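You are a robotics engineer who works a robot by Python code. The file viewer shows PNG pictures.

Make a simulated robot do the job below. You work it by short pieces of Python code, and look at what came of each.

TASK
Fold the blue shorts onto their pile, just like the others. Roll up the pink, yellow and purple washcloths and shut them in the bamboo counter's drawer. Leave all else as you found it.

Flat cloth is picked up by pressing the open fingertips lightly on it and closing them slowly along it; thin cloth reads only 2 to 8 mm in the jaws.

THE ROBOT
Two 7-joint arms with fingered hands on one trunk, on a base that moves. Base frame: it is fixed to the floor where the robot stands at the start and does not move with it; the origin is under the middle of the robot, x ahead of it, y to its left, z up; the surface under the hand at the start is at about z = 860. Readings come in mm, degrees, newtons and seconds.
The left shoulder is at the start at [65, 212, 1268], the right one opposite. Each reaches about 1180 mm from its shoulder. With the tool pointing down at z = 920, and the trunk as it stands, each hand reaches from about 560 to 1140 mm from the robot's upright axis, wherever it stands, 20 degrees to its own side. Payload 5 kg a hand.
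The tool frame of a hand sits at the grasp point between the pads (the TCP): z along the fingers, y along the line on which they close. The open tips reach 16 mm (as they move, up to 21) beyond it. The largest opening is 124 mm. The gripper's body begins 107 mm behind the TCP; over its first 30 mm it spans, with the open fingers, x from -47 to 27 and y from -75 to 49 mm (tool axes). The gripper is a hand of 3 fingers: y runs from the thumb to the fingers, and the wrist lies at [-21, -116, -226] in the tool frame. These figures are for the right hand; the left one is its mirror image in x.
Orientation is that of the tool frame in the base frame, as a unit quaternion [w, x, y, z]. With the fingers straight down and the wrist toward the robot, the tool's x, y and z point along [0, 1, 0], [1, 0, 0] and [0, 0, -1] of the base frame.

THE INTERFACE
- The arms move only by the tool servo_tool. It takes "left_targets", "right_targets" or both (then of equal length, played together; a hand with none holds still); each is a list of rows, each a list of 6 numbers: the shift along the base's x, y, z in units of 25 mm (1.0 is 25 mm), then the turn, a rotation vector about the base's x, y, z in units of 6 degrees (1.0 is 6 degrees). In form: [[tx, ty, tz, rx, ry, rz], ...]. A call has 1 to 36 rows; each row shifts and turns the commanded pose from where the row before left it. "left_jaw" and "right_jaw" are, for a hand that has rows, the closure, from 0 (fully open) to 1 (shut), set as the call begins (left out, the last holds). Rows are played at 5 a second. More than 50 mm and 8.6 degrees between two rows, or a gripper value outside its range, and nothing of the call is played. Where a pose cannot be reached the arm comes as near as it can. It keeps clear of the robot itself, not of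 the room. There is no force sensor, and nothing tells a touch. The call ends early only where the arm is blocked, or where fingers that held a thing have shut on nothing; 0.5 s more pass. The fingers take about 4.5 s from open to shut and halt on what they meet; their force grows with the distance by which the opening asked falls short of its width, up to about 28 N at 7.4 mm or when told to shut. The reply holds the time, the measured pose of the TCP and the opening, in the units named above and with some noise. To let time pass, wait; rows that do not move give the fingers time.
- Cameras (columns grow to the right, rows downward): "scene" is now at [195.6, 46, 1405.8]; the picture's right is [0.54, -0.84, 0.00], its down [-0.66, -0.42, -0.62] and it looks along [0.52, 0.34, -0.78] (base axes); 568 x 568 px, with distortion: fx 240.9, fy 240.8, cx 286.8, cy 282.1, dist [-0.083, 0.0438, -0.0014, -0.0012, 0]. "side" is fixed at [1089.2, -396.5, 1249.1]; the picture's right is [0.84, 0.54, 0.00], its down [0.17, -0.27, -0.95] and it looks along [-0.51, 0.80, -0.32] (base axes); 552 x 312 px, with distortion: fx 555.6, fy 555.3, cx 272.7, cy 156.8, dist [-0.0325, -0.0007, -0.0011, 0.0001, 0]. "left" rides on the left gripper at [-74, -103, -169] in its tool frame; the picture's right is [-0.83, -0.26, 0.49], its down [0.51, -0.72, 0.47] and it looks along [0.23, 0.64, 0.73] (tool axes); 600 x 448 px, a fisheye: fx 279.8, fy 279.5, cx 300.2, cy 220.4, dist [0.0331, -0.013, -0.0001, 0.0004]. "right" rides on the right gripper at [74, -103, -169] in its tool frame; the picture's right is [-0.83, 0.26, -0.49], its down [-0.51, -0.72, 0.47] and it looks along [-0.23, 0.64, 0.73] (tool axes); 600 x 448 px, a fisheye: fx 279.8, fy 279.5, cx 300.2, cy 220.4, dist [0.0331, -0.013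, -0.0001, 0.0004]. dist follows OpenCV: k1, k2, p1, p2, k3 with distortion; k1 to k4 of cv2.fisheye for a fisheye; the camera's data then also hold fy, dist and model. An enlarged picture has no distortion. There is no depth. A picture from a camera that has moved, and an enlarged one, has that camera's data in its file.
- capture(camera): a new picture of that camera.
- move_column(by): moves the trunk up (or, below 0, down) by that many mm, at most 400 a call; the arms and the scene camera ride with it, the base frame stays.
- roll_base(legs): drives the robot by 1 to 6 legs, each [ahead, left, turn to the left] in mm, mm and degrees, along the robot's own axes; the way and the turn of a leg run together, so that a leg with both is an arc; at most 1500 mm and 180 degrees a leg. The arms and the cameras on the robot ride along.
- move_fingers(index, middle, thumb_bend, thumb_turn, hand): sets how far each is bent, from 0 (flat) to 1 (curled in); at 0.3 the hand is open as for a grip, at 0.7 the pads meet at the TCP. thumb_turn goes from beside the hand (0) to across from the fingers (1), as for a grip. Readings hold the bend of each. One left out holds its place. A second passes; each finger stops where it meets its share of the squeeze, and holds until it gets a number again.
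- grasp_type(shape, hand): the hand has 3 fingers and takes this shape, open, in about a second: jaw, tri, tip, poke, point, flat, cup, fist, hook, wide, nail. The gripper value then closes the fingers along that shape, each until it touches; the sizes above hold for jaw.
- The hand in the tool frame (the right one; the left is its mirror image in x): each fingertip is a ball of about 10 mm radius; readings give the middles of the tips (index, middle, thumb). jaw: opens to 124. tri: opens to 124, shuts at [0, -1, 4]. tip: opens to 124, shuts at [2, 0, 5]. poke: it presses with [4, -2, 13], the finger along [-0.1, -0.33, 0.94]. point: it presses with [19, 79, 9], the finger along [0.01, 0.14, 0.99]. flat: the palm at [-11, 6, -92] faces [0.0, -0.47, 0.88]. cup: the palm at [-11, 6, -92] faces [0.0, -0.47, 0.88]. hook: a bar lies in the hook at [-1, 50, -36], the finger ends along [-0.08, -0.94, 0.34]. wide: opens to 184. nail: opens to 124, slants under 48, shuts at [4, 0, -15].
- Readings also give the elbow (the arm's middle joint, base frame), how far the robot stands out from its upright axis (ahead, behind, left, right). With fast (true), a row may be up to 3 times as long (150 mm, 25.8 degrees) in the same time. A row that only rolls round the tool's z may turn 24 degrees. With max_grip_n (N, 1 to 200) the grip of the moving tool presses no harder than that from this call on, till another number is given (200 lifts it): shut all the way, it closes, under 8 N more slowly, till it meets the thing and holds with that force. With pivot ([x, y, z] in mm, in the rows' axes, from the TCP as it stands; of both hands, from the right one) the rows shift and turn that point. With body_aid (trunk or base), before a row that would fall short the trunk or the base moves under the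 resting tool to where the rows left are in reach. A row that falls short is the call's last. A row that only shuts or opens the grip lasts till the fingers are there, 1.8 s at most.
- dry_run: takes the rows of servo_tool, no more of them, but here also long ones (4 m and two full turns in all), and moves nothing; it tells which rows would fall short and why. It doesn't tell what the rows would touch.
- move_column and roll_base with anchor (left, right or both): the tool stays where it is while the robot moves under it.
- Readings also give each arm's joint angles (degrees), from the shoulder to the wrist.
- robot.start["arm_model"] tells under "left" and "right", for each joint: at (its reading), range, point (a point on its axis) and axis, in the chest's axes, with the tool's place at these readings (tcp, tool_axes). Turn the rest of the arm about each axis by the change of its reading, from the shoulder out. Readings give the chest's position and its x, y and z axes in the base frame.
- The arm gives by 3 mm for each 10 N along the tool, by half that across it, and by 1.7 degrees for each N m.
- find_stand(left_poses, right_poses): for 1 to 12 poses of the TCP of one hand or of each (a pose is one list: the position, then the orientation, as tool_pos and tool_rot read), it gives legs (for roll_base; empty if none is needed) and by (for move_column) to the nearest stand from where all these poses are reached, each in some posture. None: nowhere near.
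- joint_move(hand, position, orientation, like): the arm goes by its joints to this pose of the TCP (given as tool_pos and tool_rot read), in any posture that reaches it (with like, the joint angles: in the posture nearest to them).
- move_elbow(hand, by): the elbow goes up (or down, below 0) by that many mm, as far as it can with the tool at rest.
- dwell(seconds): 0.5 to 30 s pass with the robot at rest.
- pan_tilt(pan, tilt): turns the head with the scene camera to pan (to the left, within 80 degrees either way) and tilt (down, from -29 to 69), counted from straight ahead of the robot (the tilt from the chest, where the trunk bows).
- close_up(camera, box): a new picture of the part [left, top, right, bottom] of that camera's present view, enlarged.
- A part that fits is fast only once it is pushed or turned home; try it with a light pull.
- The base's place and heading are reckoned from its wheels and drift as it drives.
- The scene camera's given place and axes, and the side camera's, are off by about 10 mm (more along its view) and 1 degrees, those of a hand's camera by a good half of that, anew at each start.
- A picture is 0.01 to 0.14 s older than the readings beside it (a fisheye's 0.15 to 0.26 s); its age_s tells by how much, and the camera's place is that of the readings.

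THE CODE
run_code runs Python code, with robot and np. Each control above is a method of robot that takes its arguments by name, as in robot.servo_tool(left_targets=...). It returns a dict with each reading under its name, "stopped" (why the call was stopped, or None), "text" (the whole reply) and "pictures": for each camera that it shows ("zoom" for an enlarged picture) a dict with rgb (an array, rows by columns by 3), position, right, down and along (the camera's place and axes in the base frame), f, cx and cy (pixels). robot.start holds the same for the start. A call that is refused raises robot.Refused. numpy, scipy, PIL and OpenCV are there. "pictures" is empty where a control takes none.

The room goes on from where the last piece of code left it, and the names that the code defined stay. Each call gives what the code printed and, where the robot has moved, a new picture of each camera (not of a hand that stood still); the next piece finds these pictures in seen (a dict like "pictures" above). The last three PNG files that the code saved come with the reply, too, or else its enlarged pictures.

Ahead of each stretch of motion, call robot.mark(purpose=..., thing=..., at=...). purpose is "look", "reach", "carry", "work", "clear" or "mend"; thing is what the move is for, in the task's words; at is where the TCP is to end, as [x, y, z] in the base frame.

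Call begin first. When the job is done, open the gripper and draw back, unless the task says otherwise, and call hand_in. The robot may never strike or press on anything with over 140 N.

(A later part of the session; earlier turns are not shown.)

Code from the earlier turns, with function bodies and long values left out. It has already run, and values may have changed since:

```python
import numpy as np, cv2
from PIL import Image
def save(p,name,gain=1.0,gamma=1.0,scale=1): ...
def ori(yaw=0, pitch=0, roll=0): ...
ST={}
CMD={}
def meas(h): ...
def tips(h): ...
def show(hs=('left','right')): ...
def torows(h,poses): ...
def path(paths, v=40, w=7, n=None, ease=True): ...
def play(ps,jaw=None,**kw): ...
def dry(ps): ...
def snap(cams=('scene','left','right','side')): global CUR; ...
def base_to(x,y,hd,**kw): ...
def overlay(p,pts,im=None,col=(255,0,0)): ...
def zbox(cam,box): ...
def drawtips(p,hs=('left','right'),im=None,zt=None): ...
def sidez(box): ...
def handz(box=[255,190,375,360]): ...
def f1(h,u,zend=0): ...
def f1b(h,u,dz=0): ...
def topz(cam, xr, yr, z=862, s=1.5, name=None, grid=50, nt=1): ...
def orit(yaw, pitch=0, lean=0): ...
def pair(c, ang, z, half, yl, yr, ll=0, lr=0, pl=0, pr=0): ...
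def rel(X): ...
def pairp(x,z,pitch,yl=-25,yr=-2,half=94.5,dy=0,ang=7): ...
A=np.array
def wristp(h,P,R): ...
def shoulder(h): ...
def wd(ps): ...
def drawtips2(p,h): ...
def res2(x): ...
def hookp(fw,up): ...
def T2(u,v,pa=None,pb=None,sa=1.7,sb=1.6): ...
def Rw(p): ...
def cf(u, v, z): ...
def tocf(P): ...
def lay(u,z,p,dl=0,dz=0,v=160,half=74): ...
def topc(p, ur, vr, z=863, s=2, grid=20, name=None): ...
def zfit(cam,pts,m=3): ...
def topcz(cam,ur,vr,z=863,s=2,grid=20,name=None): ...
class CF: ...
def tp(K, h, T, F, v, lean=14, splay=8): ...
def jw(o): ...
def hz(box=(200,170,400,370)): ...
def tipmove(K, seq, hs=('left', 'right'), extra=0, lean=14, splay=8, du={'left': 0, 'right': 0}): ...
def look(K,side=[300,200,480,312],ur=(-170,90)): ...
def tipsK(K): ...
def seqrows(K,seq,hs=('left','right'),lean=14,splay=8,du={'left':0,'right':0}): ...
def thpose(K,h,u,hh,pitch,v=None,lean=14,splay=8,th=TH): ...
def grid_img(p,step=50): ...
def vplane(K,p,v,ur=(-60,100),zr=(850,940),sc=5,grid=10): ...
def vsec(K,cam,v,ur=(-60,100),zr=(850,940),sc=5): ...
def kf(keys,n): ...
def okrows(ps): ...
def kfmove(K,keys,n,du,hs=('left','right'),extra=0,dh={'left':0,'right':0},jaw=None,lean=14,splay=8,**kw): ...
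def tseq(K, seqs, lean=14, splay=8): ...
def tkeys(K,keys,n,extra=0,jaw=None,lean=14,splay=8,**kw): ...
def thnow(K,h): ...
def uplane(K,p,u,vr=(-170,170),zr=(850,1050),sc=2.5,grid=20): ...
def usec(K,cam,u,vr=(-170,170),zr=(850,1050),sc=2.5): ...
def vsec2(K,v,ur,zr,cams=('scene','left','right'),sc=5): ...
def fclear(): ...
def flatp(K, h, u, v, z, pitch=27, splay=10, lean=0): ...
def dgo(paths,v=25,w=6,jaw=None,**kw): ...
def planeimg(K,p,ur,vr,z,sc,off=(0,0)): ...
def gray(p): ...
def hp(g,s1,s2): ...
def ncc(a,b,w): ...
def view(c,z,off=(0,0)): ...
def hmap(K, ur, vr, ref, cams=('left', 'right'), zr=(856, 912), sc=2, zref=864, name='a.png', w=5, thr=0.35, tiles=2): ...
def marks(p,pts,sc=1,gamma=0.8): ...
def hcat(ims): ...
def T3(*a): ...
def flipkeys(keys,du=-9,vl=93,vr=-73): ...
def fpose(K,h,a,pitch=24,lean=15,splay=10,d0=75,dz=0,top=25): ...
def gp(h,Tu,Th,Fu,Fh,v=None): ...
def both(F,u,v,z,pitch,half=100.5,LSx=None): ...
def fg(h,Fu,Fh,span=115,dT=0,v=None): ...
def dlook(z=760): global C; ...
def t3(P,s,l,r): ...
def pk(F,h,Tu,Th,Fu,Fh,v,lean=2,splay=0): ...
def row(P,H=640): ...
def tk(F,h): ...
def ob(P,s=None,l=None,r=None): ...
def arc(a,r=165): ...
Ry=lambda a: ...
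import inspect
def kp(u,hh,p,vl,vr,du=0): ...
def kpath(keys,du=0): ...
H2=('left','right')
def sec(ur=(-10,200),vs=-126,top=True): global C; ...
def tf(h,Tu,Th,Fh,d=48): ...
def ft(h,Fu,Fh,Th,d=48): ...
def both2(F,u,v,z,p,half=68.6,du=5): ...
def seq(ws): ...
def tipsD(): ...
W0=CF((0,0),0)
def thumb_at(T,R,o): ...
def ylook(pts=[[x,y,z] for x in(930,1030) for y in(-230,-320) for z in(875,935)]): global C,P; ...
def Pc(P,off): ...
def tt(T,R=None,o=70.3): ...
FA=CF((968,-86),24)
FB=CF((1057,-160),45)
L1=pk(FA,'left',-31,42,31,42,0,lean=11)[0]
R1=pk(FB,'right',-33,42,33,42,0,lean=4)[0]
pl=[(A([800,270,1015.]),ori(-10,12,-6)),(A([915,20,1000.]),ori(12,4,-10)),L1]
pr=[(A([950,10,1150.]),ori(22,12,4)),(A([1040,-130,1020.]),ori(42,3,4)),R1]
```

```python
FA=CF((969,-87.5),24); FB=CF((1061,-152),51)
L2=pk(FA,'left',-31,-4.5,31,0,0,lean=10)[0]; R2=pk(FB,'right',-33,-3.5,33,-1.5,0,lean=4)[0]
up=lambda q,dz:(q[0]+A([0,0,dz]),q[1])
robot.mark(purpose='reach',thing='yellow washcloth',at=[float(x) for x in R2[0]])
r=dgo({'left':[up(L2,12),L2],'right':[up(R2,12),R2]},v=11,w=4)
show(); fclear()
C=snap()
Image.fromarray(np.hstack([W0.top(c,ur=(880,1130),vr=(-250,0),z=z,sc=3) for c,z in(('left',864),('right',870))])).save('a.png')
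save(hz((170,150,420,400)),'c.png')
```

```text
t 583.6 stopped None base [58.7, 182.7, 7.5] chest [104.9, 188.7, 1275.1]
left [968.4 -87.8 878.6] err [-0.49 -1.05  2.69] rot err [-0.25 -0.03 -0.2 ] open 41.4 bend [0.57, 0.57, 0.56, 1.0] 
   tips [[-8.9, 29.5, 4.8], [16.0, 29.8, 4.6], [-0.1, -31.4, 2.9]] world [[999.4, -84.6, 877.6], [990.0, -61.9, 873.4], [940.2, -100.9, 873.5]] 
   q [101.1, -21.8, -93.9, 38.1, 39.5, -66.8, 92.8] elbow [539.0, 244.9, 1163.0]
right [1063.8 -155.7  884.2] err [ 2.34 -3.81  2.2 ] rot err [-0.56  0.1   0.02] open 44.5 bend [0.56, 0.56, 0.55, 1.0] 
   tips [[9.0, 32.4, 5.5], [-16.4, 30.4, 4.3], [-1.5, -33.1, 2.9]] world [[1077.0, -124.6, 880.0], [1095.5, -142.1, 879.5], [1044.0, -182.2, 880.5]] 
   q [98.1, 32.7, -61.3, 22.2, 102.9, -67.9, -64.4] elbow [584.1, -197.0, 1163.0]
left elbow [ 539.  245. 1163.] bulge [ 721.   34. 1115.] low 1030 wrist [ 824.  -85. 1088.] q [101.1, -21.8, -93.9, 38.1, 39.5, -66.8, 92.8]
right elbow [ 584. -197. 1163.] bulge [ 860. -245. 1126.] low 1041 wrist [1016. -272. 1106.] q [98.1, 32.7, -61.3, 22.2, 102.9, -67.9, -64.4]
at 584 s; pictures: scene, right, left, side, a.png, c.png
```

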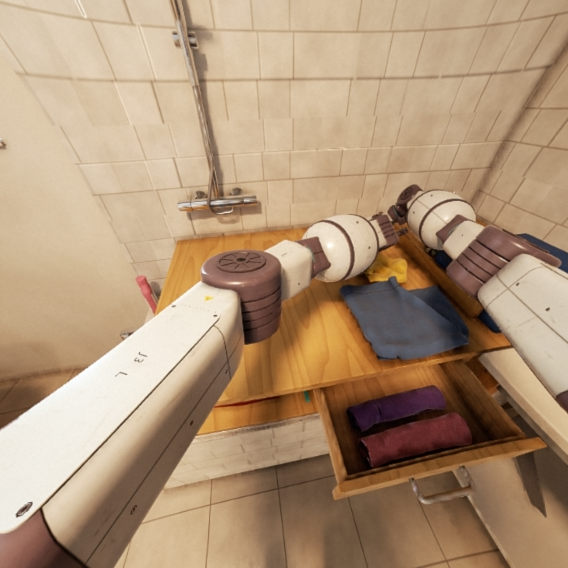

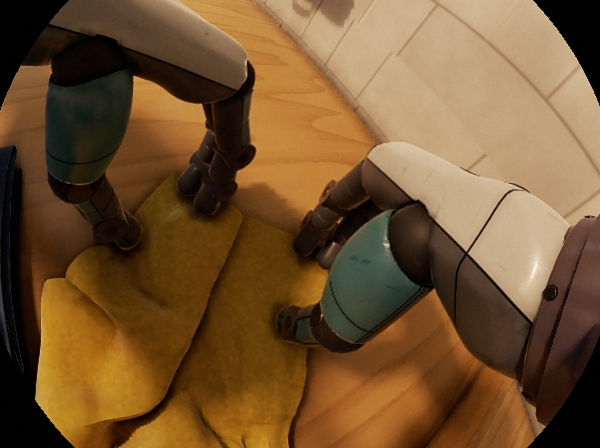

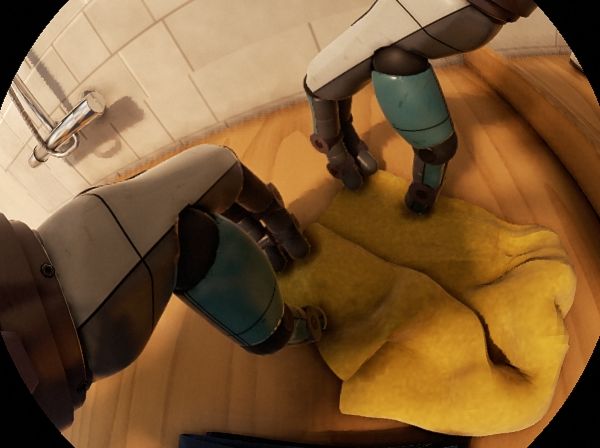

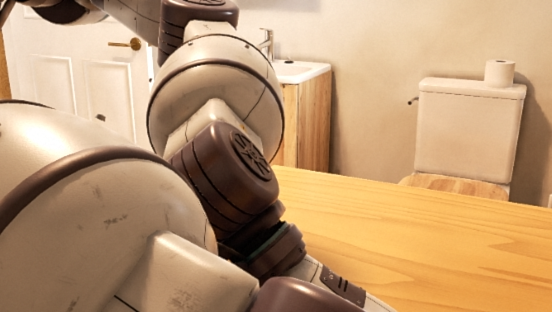

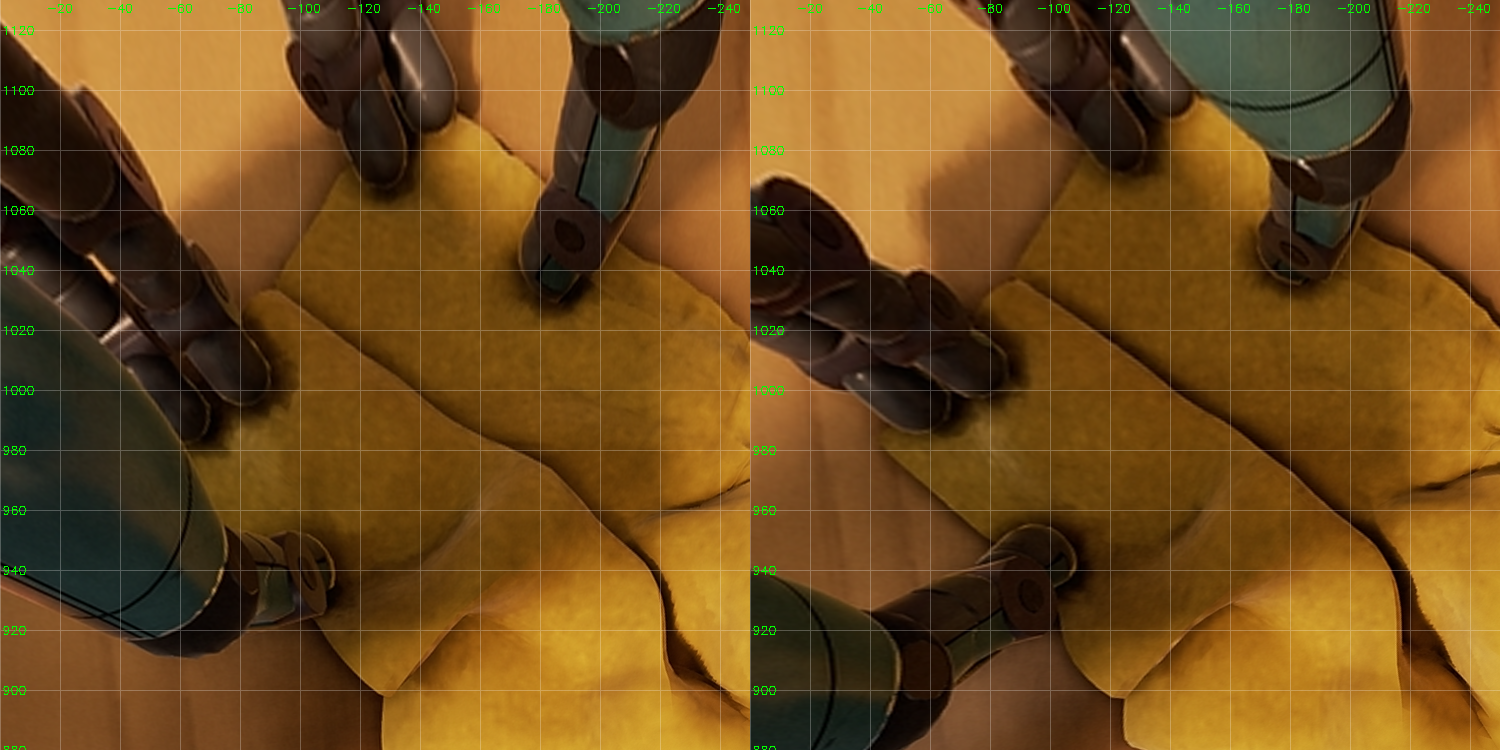

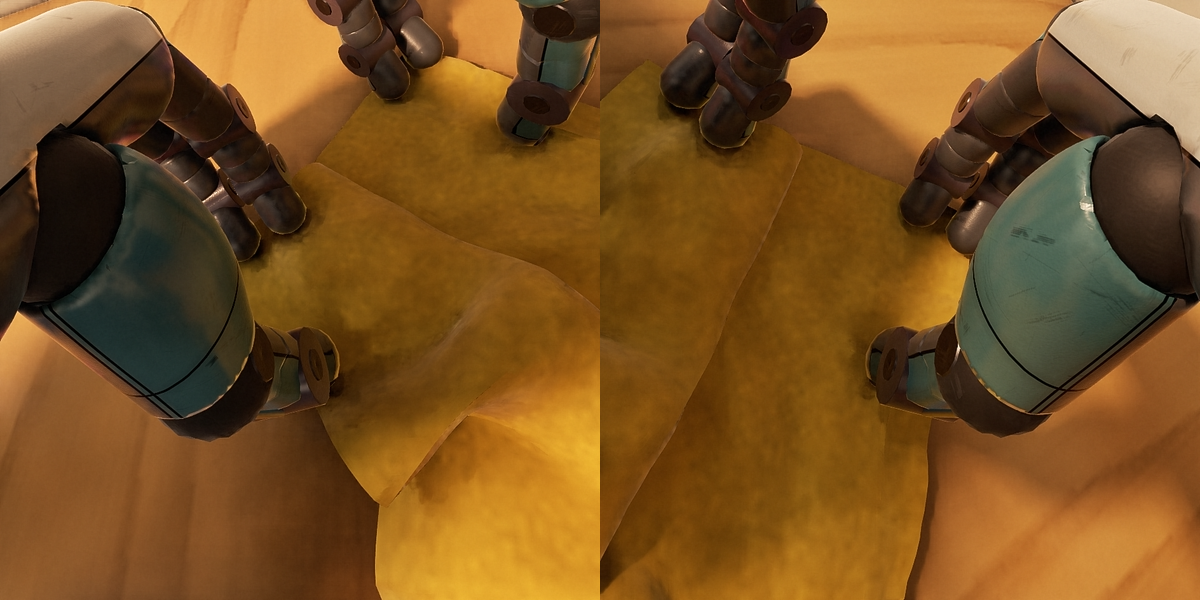

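```python
r=play({h:[CMD[h]]*11 for h in H2},jaw={h:1.0 for h in H2})
show()
C=snap()
Image.fromarray(np.hstack([W0.top(c,ur=(880,1130),vr=(-250,0),z=z,sc=3) for c,z in(('left',864),('right',870))])).save('a.png')
save(hz((170,150,420,400)),'c.png',gamma=0.75)
```

```text
t 587.9 stopped None base [58.7, 182.7, 7.5] chest [104.7, 189.0, 1274.9]
left [968.9 -87.2 879.6] err [ 0.01 -0.45  3.69] rot err [-0.27 -0.28 -0.19] open 0.0 bend [0.67, 0.68, 0.7, 1.0] 
   tips [[-7.5, 12.7, 4.8], [14.9, 11.8, 4.5], [0.1, -9.4, 4.0]] world [[984.0, -89.5, 877.2], [974.6, -69.6, 873.4], [960.8, -91.4, 875.0]] 
   q [101.2, -21.7, -93.9, 38.2, 39.4, -66.8, 92.9] elbow [539.0, 244.9, 1163.0]
right [1063.2 -154.8  885. ] err [ 1.74 -2.91  3.  ] rot err [-0.45  0.06  0.12] open 0.0 bend [0.69, 0.71, 0.7, 1.0] 
   tips [[7.0, 5.8, 5.8], [-16.5, 5.8, 5.8], [-0.8, -12.8, 4.0]] world [[1061.2, -145.6, 879.8], [1079.5, -160.3, 878.3], [1055.6, -165.0, 880.7]] 
   q [98.0, 32.9, -61.3, 22.7, 102.9, -68.0, -64.1] elbow [583.9, -199.1, 1162.1]
at 588 s; pictures: scene, right, left, side, a.png, c.png
```

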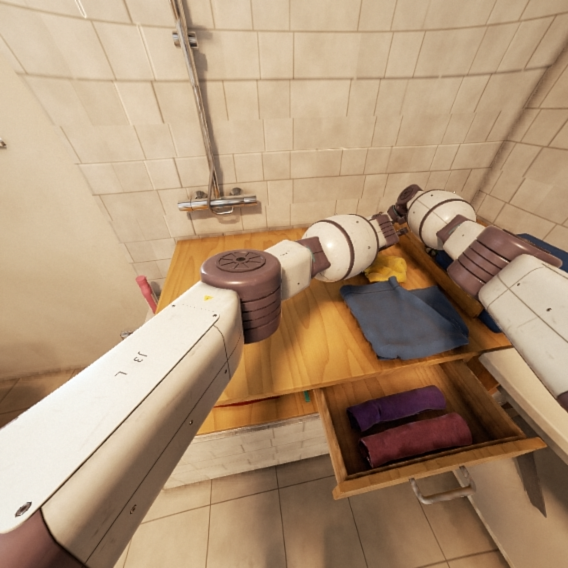

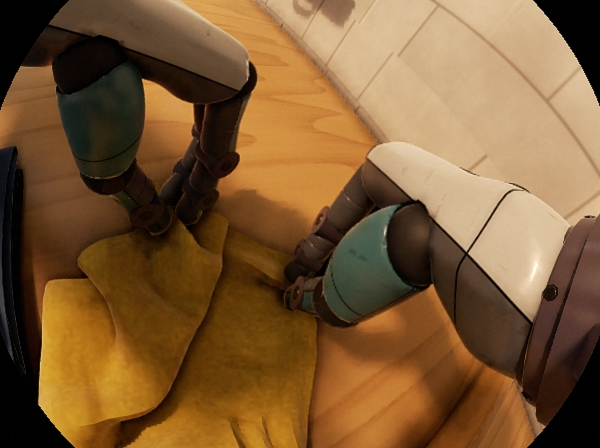

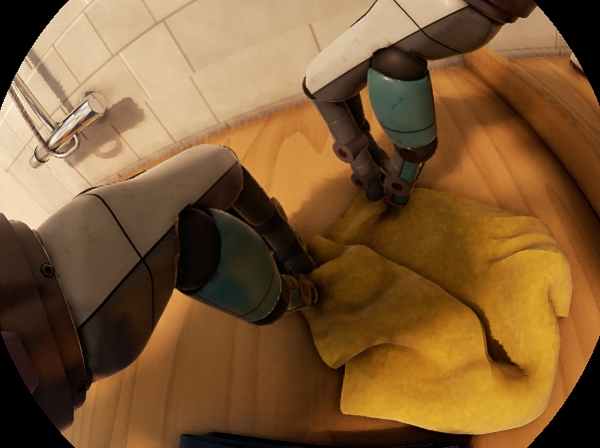

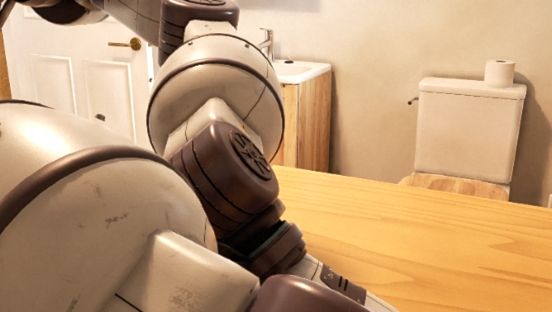

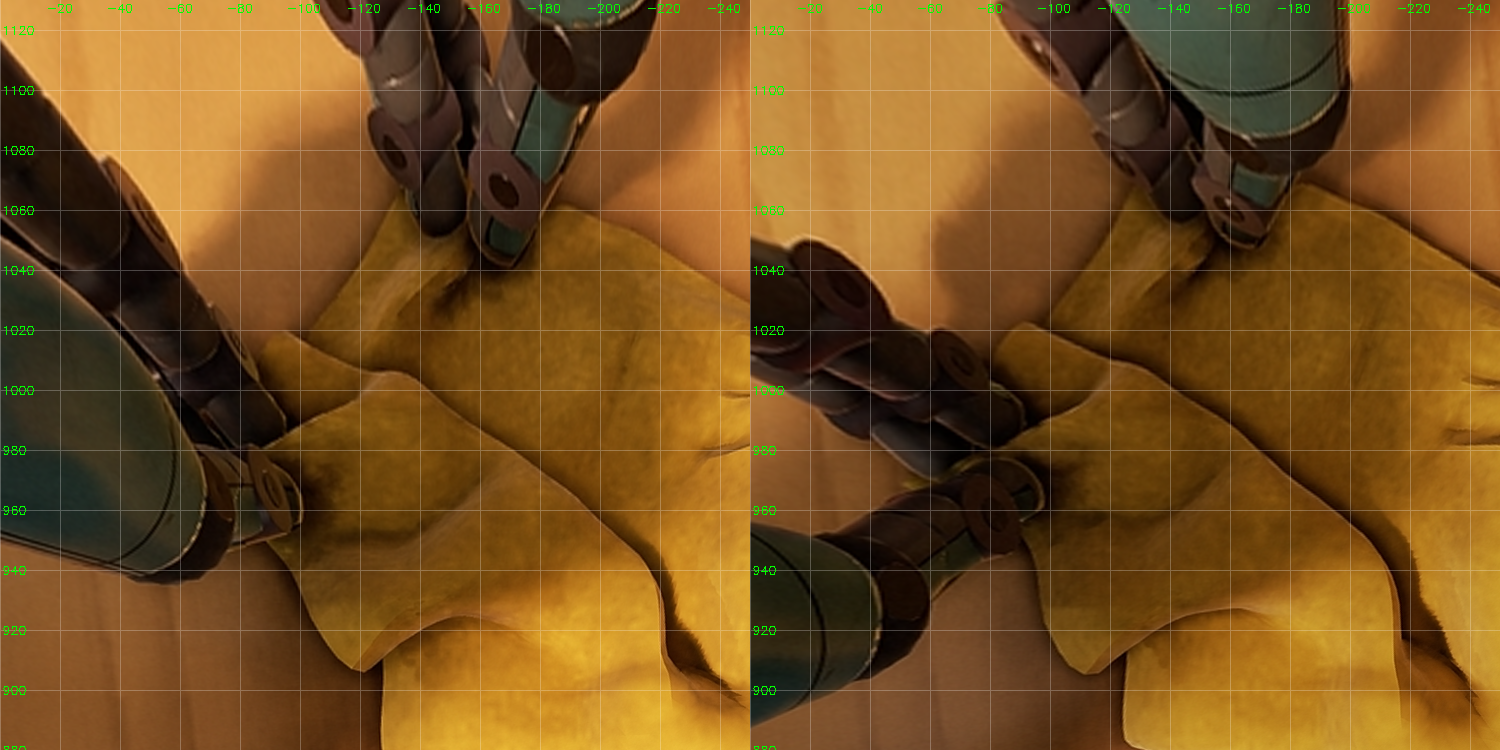

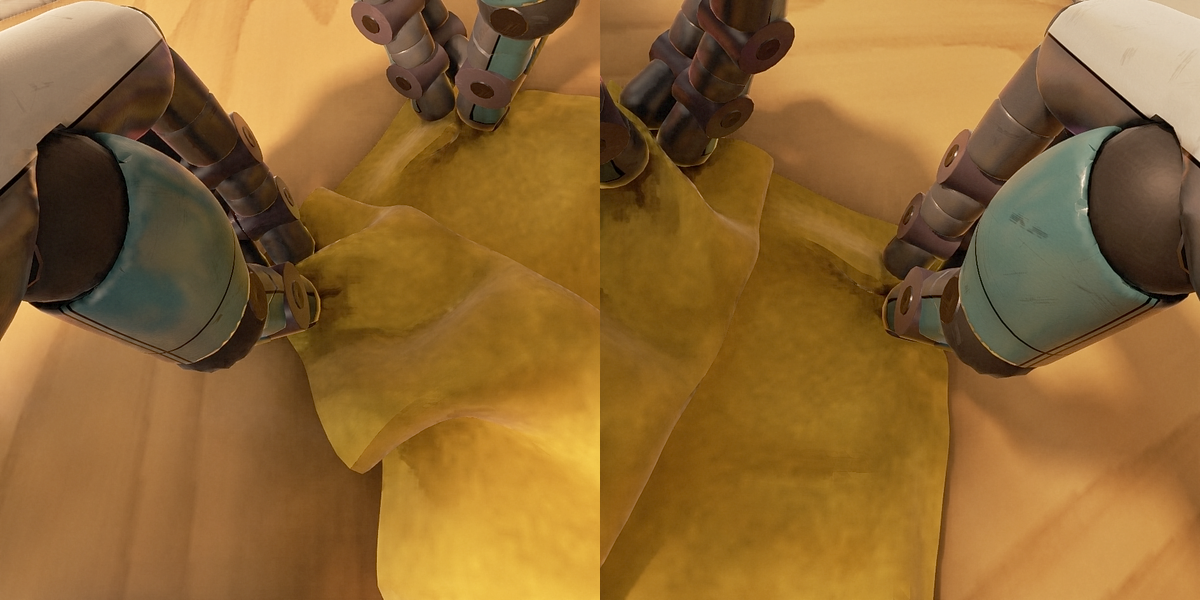

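```python
PL,RL=CMD['left']; PR,RR=CMD['right']
robot.mark(purpose='carry',thing='yellow washcloth',at=[1000,-100,945])
r=dgo({'left':[(PL+A([-2,3,25.]),RL),(PL+A([-14,22,65.]),FA.R('left',3,8,8))],'right':[(PR+A([0,0,25.]),RR),(PR+A([-6,6,65.]),CF((0,0),46).R('right',2,4,0))]},v=14,w=4)
print(ST['left_fingertips'],ST['right_fingertips']); print(meas('left')[0],meas('right')[0])
C=snap()
save(hz((130,130,470,448)),'c.png',gamma=0.75)
```

```text
[[-7.5, 12.7, 4.8], [14.9, 11.8, 4.5], [0.1, -9.4, 4.0]] [[7.0, 5.8, 5.8], [-15.5, 5.0, 4.6], [-0.8, -12.8, 4.0]]
[954.3 -64.7 940.6] [1058.6 -150.2  947.4]
at 590 s; pictures: scene, right, left, side, c.png
```

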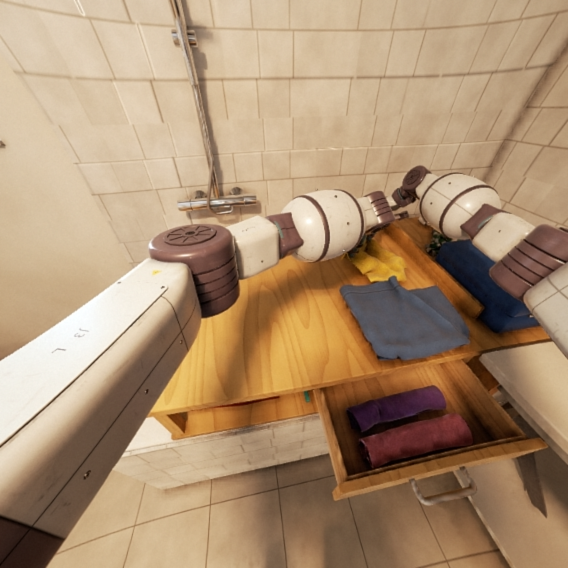

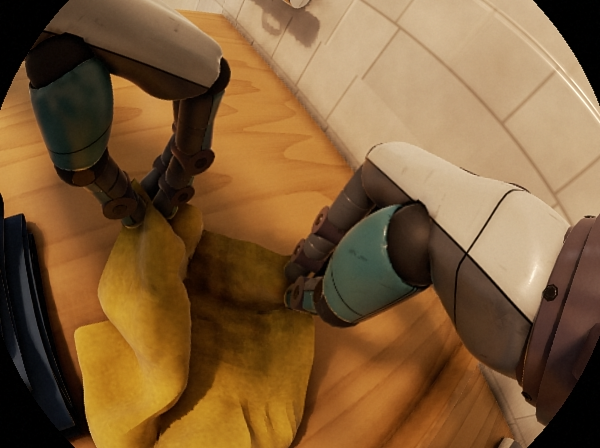

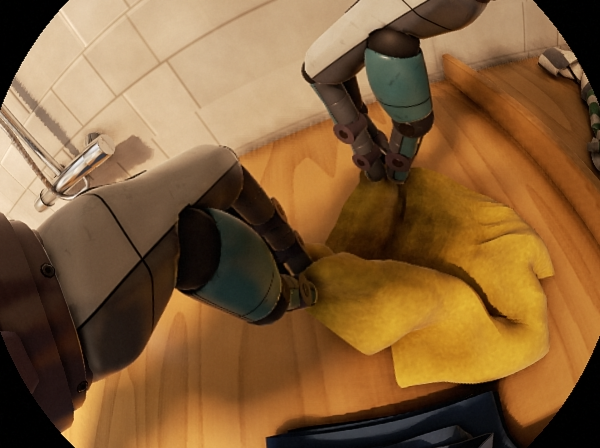

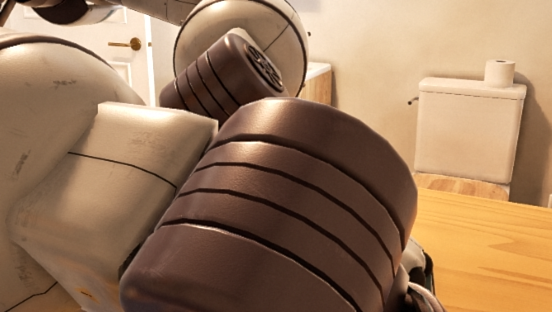

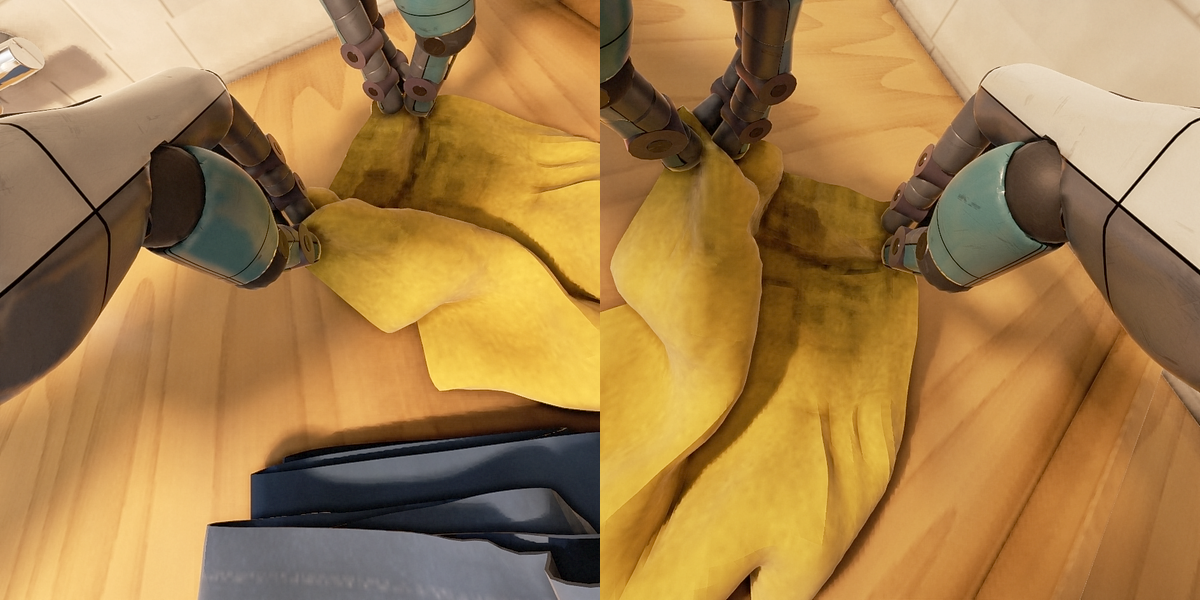

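```python
def two(c,yaw,z,half,p=0,yl=None,lean=5,splay=4):
    F=CF(c,yaw); Fl=F if yl is None else CF(c,yl)
    return {'left':(F.p(0,half,z),Fl.R('left',p,lean,splay)),'right':(F.p(0,-half,z+6.3)-A([2.3,-4,0]),F.R('right',p,lean,splay))}
ws=[two((1005,-70),45,1020,80,3,yl=24),two((985,50),27,1105,92,5,yl=18),two((965,190),9,1115,98,3),two((955,290),-2,1105,100,0)]
ps=path(seq(ws),v=26,w=5); print(len(ps['left']))
d=robot.dry_run(**{h+'_targets':torows(h,ps[h]) for h in ps}); print(d['text'][:200])
if 'every row' in d['text']:
    robot.mark(purpose='carry',thing='yellow washcloth',at=[955,290,1105])
    n1=9
    r=play({h:ps[h] for h in ps})
    print(ST['left_fingertips'],ST['right_fingertips']); print(meas('left')[0],meas('right')[0]); fclear()
    C=snap(); pts=[[x,y,z] for x in(900,1010) for y in(140,440) for z in(855,1130)]
    P={c:zfit(c,pts) for c in('scene','side')}
    Image.fromarray(row(P,640)).save('a.png')
```

```text
22
every row is in reach
left fingertips at the last pose, as now bent (base frame): [[970.0, 381.0, 1100.0], [971.0, 403.0, 1098.0], [949.0, 391.0, 1100.0]]
right fingertips at the last pose, as now ben
[[-6.4, 13.3, 5.1], [15.4, 11.7, 5.0], [-1.7, -8.3, 4.2]] [[7.5, 4.5, 5.4], [-15.5, 5.0, 4.6], [-0.7, -13.5, 4.3]]
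[ 958.1  390.2 1104.4] [ 952.1  190.2 1111.6]
left elbow [ 482.  688. 1262.] bulge [ 715.  531. 1304.] low 1219 wrist [ 846.  443. 1327.] q [113.5, 33.6, -80.4, 79.8, 70.1, -64.9, 37.2]
right elbow [ 590. -212. 1255.] bulge [ 748.   18. 1306.] low 1221 wrist [ 837.  147. 1335.] q [112.3, 35.2, -77.9, 88.5, 58.3, -77.2, 60.1]
at 597 s; pictures: scene, right, left, side, a.png
```

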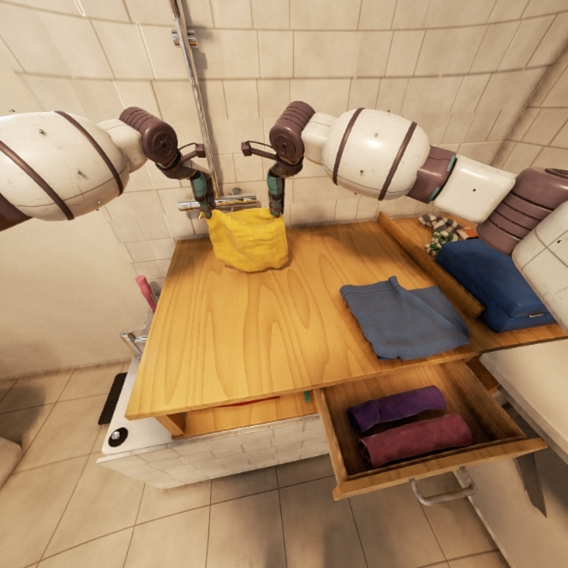

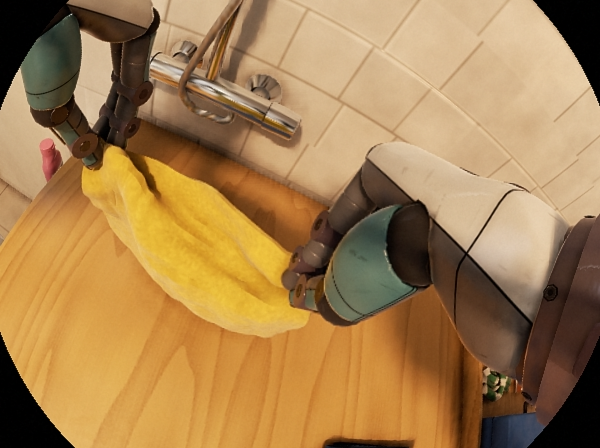

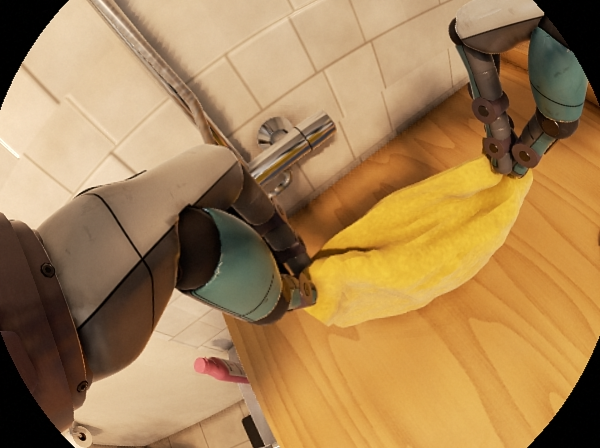

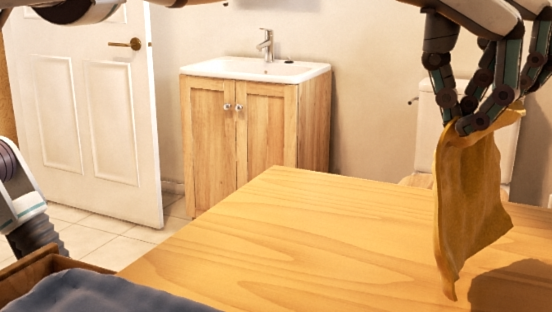

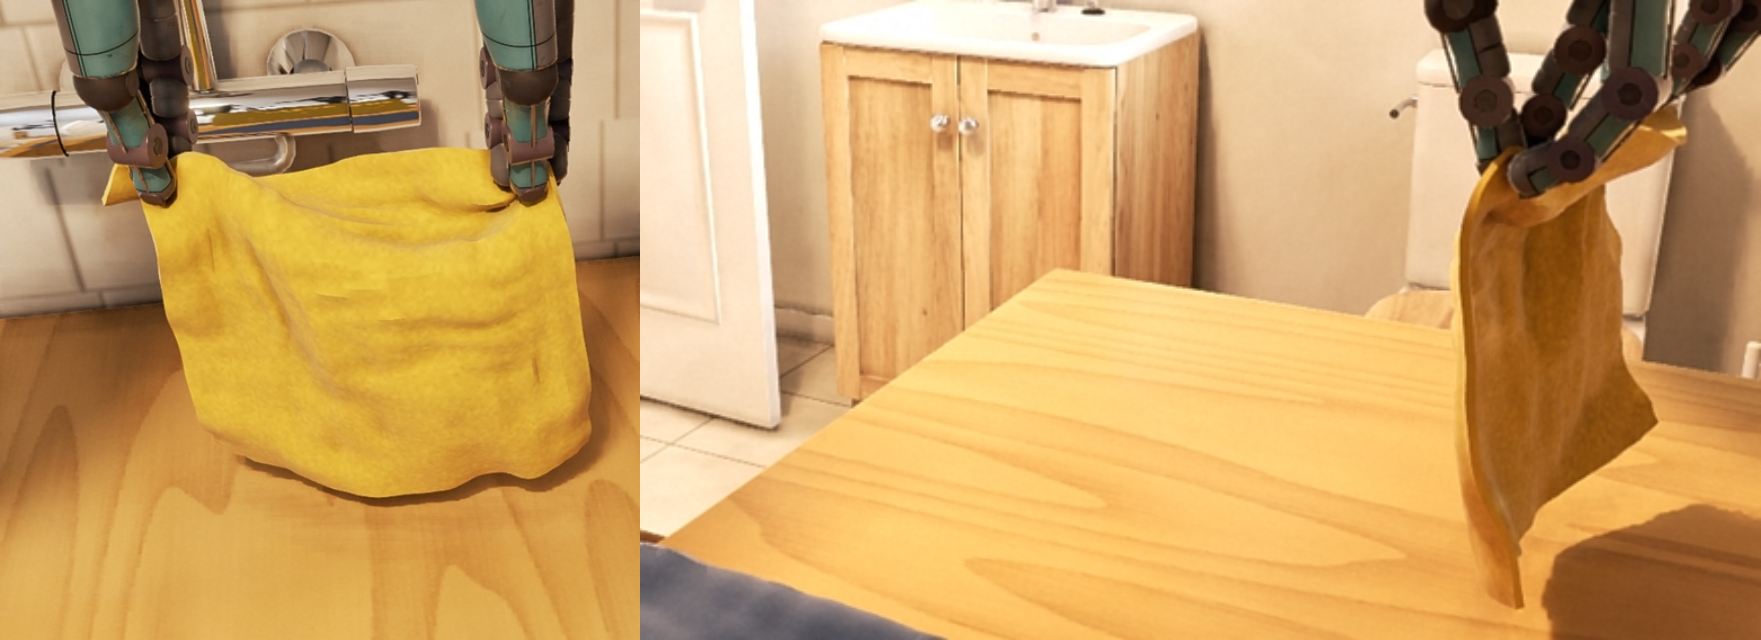

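```python
robot.mark(purpose='work',thing='yellow washcloth',at=[955,290,1100])
w=two((955,290),-2,1100,109,0)
r=dgo(seq([w]),v=4)
print(ST['left_fingertips'],ST['right_fingertips']); print(meas('left')[0],meas('right')[0])
C=snap(); pts=[[x,y,z] for x in(920,1020) for y in(140,440) for z in(1030,1130)]
P={c:zfit(c,pts) for c in('scene','left','right')}
Image.fromarray(row(P,560)).save('a.png')
save(zbox('side',[410,60,552,200]),'b.png',gamma=0.7,scale=1.5)
```

```text
[[-6.4, 13.3, 5.1], [15.4, 11.7, 5.0], [-1.7, -8.3, 4.2]] [[7.9, -2.7, 3.1], [-15.5, 5.0, 4.6], [-3.2, -10.5, 4.1]]
[ 958.6  398.6 1099.4] [ 951.8  181.2 1106.7]
at 599 s; pictures: scene, right, left, side, a.png, b.png
```

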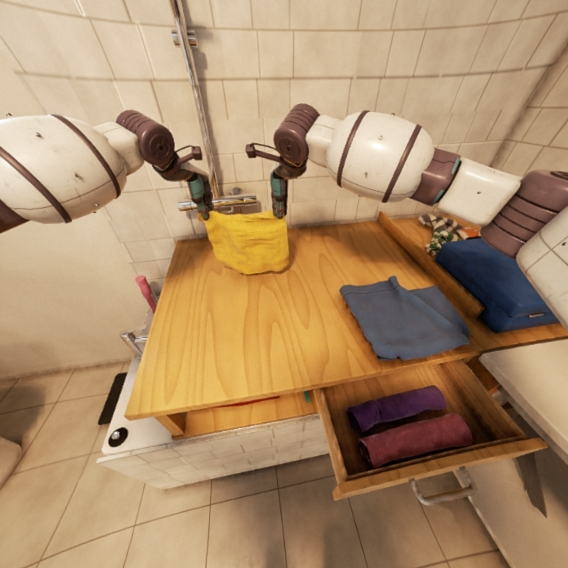

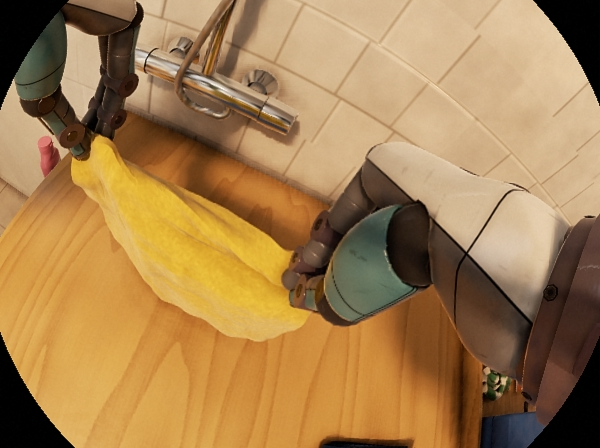

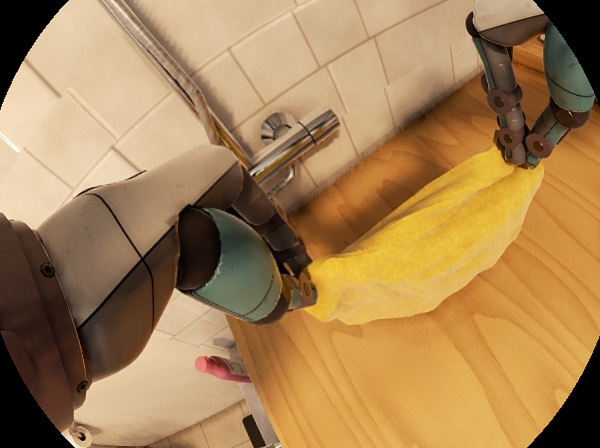

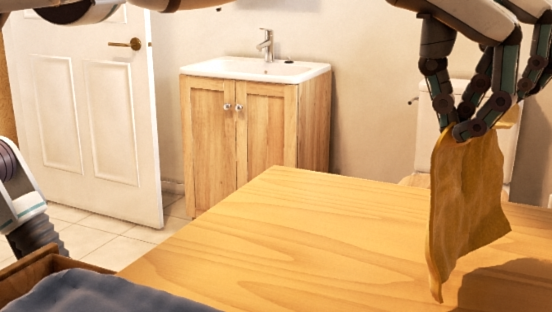

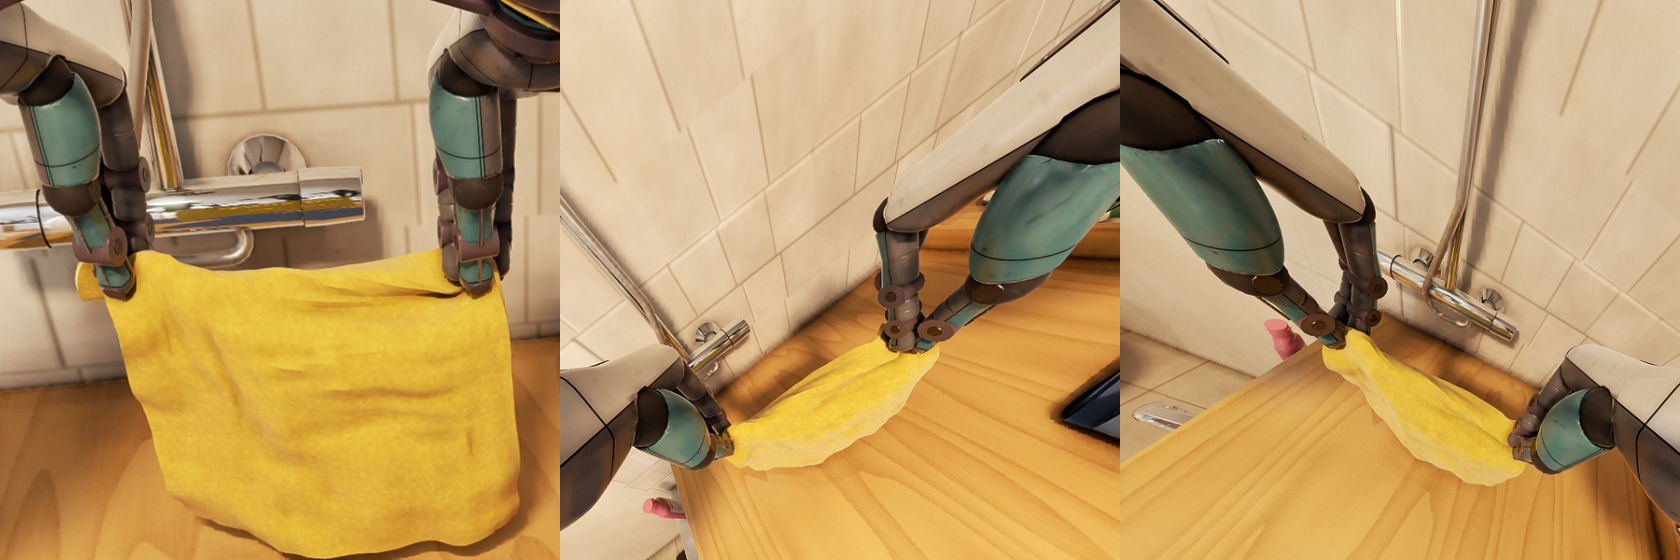

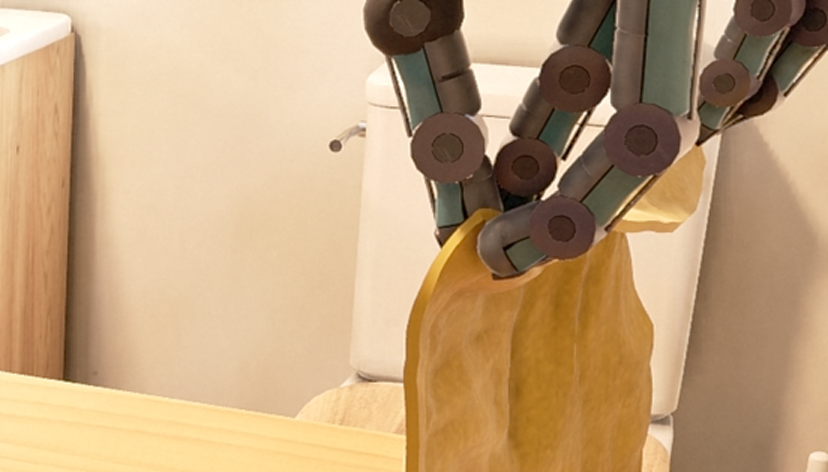

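```python
pts=[[x,y,z] for x in(920,1010) for y in(140,440) for z in(855,950)]
P={'scene':zfit('scene',pts),'side':zbox('side',[400,190,552,312])}
Image.fromarray(row(P,600)).save('a.png'); print({c:P[c]['rgb'].shape for c in P})
```

```text
{'scene': (568, 568, 3), 'side': (315, 552, 3)}
at 599 s; pictures: a.png
```

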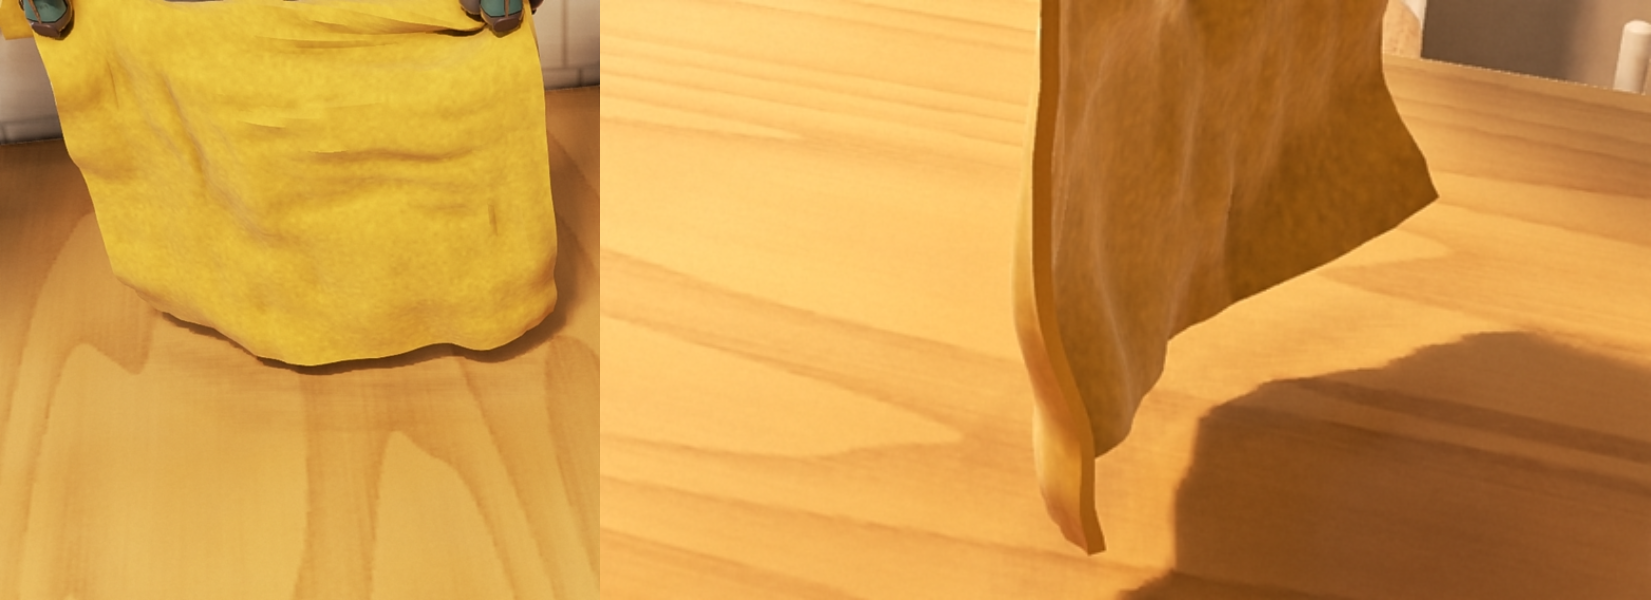

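```python
keys=[(940,1082,3),(895,1036,10),(835,973,18),(778,917,26),(746,896,30),(730,888,32)]
ws=[two((x,290+(955-x)*0.035),-2,z,106,p) for x,z,p in keys]
robot.mark(purpose='carry',thing='yellow washcloth',at=[730,298,888])
r=dgo(seq(ws),v=22,w=5)
print(ST['left_fingertips'],ST['right_fingertips']); fclear()
K=CF((700,299),-2); tipsK(K)
look(K,side=[280,180,552,312],ur=(-30,300))
```

```text
[[-6.1, 13.9, 5.1], [14.9, 11.5, 4.5], [-1.1, -8.3, 3.8]] [[7.9, -2.7, 3.1], [-16.2, 5.8, 5.1], [-3.2, -10.5, 4.1]]
left elbow [ 266.  815. 1094.] bulge [ 429.  589. 1044.] low 959 wrist [ 520.  461. 1017.] q [75.3, 58.6, -79.3, 124.1, -8.9, -49.2, 85.0]
right elbow [ 511. -286. 1096.] bulge [ 511.   -6. 1051.] low 966 wrist [ 512.  152. 1025.] q [87.5, 44.6, -95.8, 128.3, -9.9, -86.7, 97.9]
left err [-1.1  -0.41 -0.4 ] open 0.0 tips [[42.7, 98.0, 16.9], [42.6, 119.1, 15.2], [23.8, 104.6, 6.0]]
right err [ 3.3  -4.14  0.6 ] open 0.0 tips [[29.5, -98.3, 10.8], [40.3, -121.4, 12.9], [24.6, -109.8, 5.5]]
at 603 s; pictures: scene, right, left, side, a.png, b.png, c.png
```

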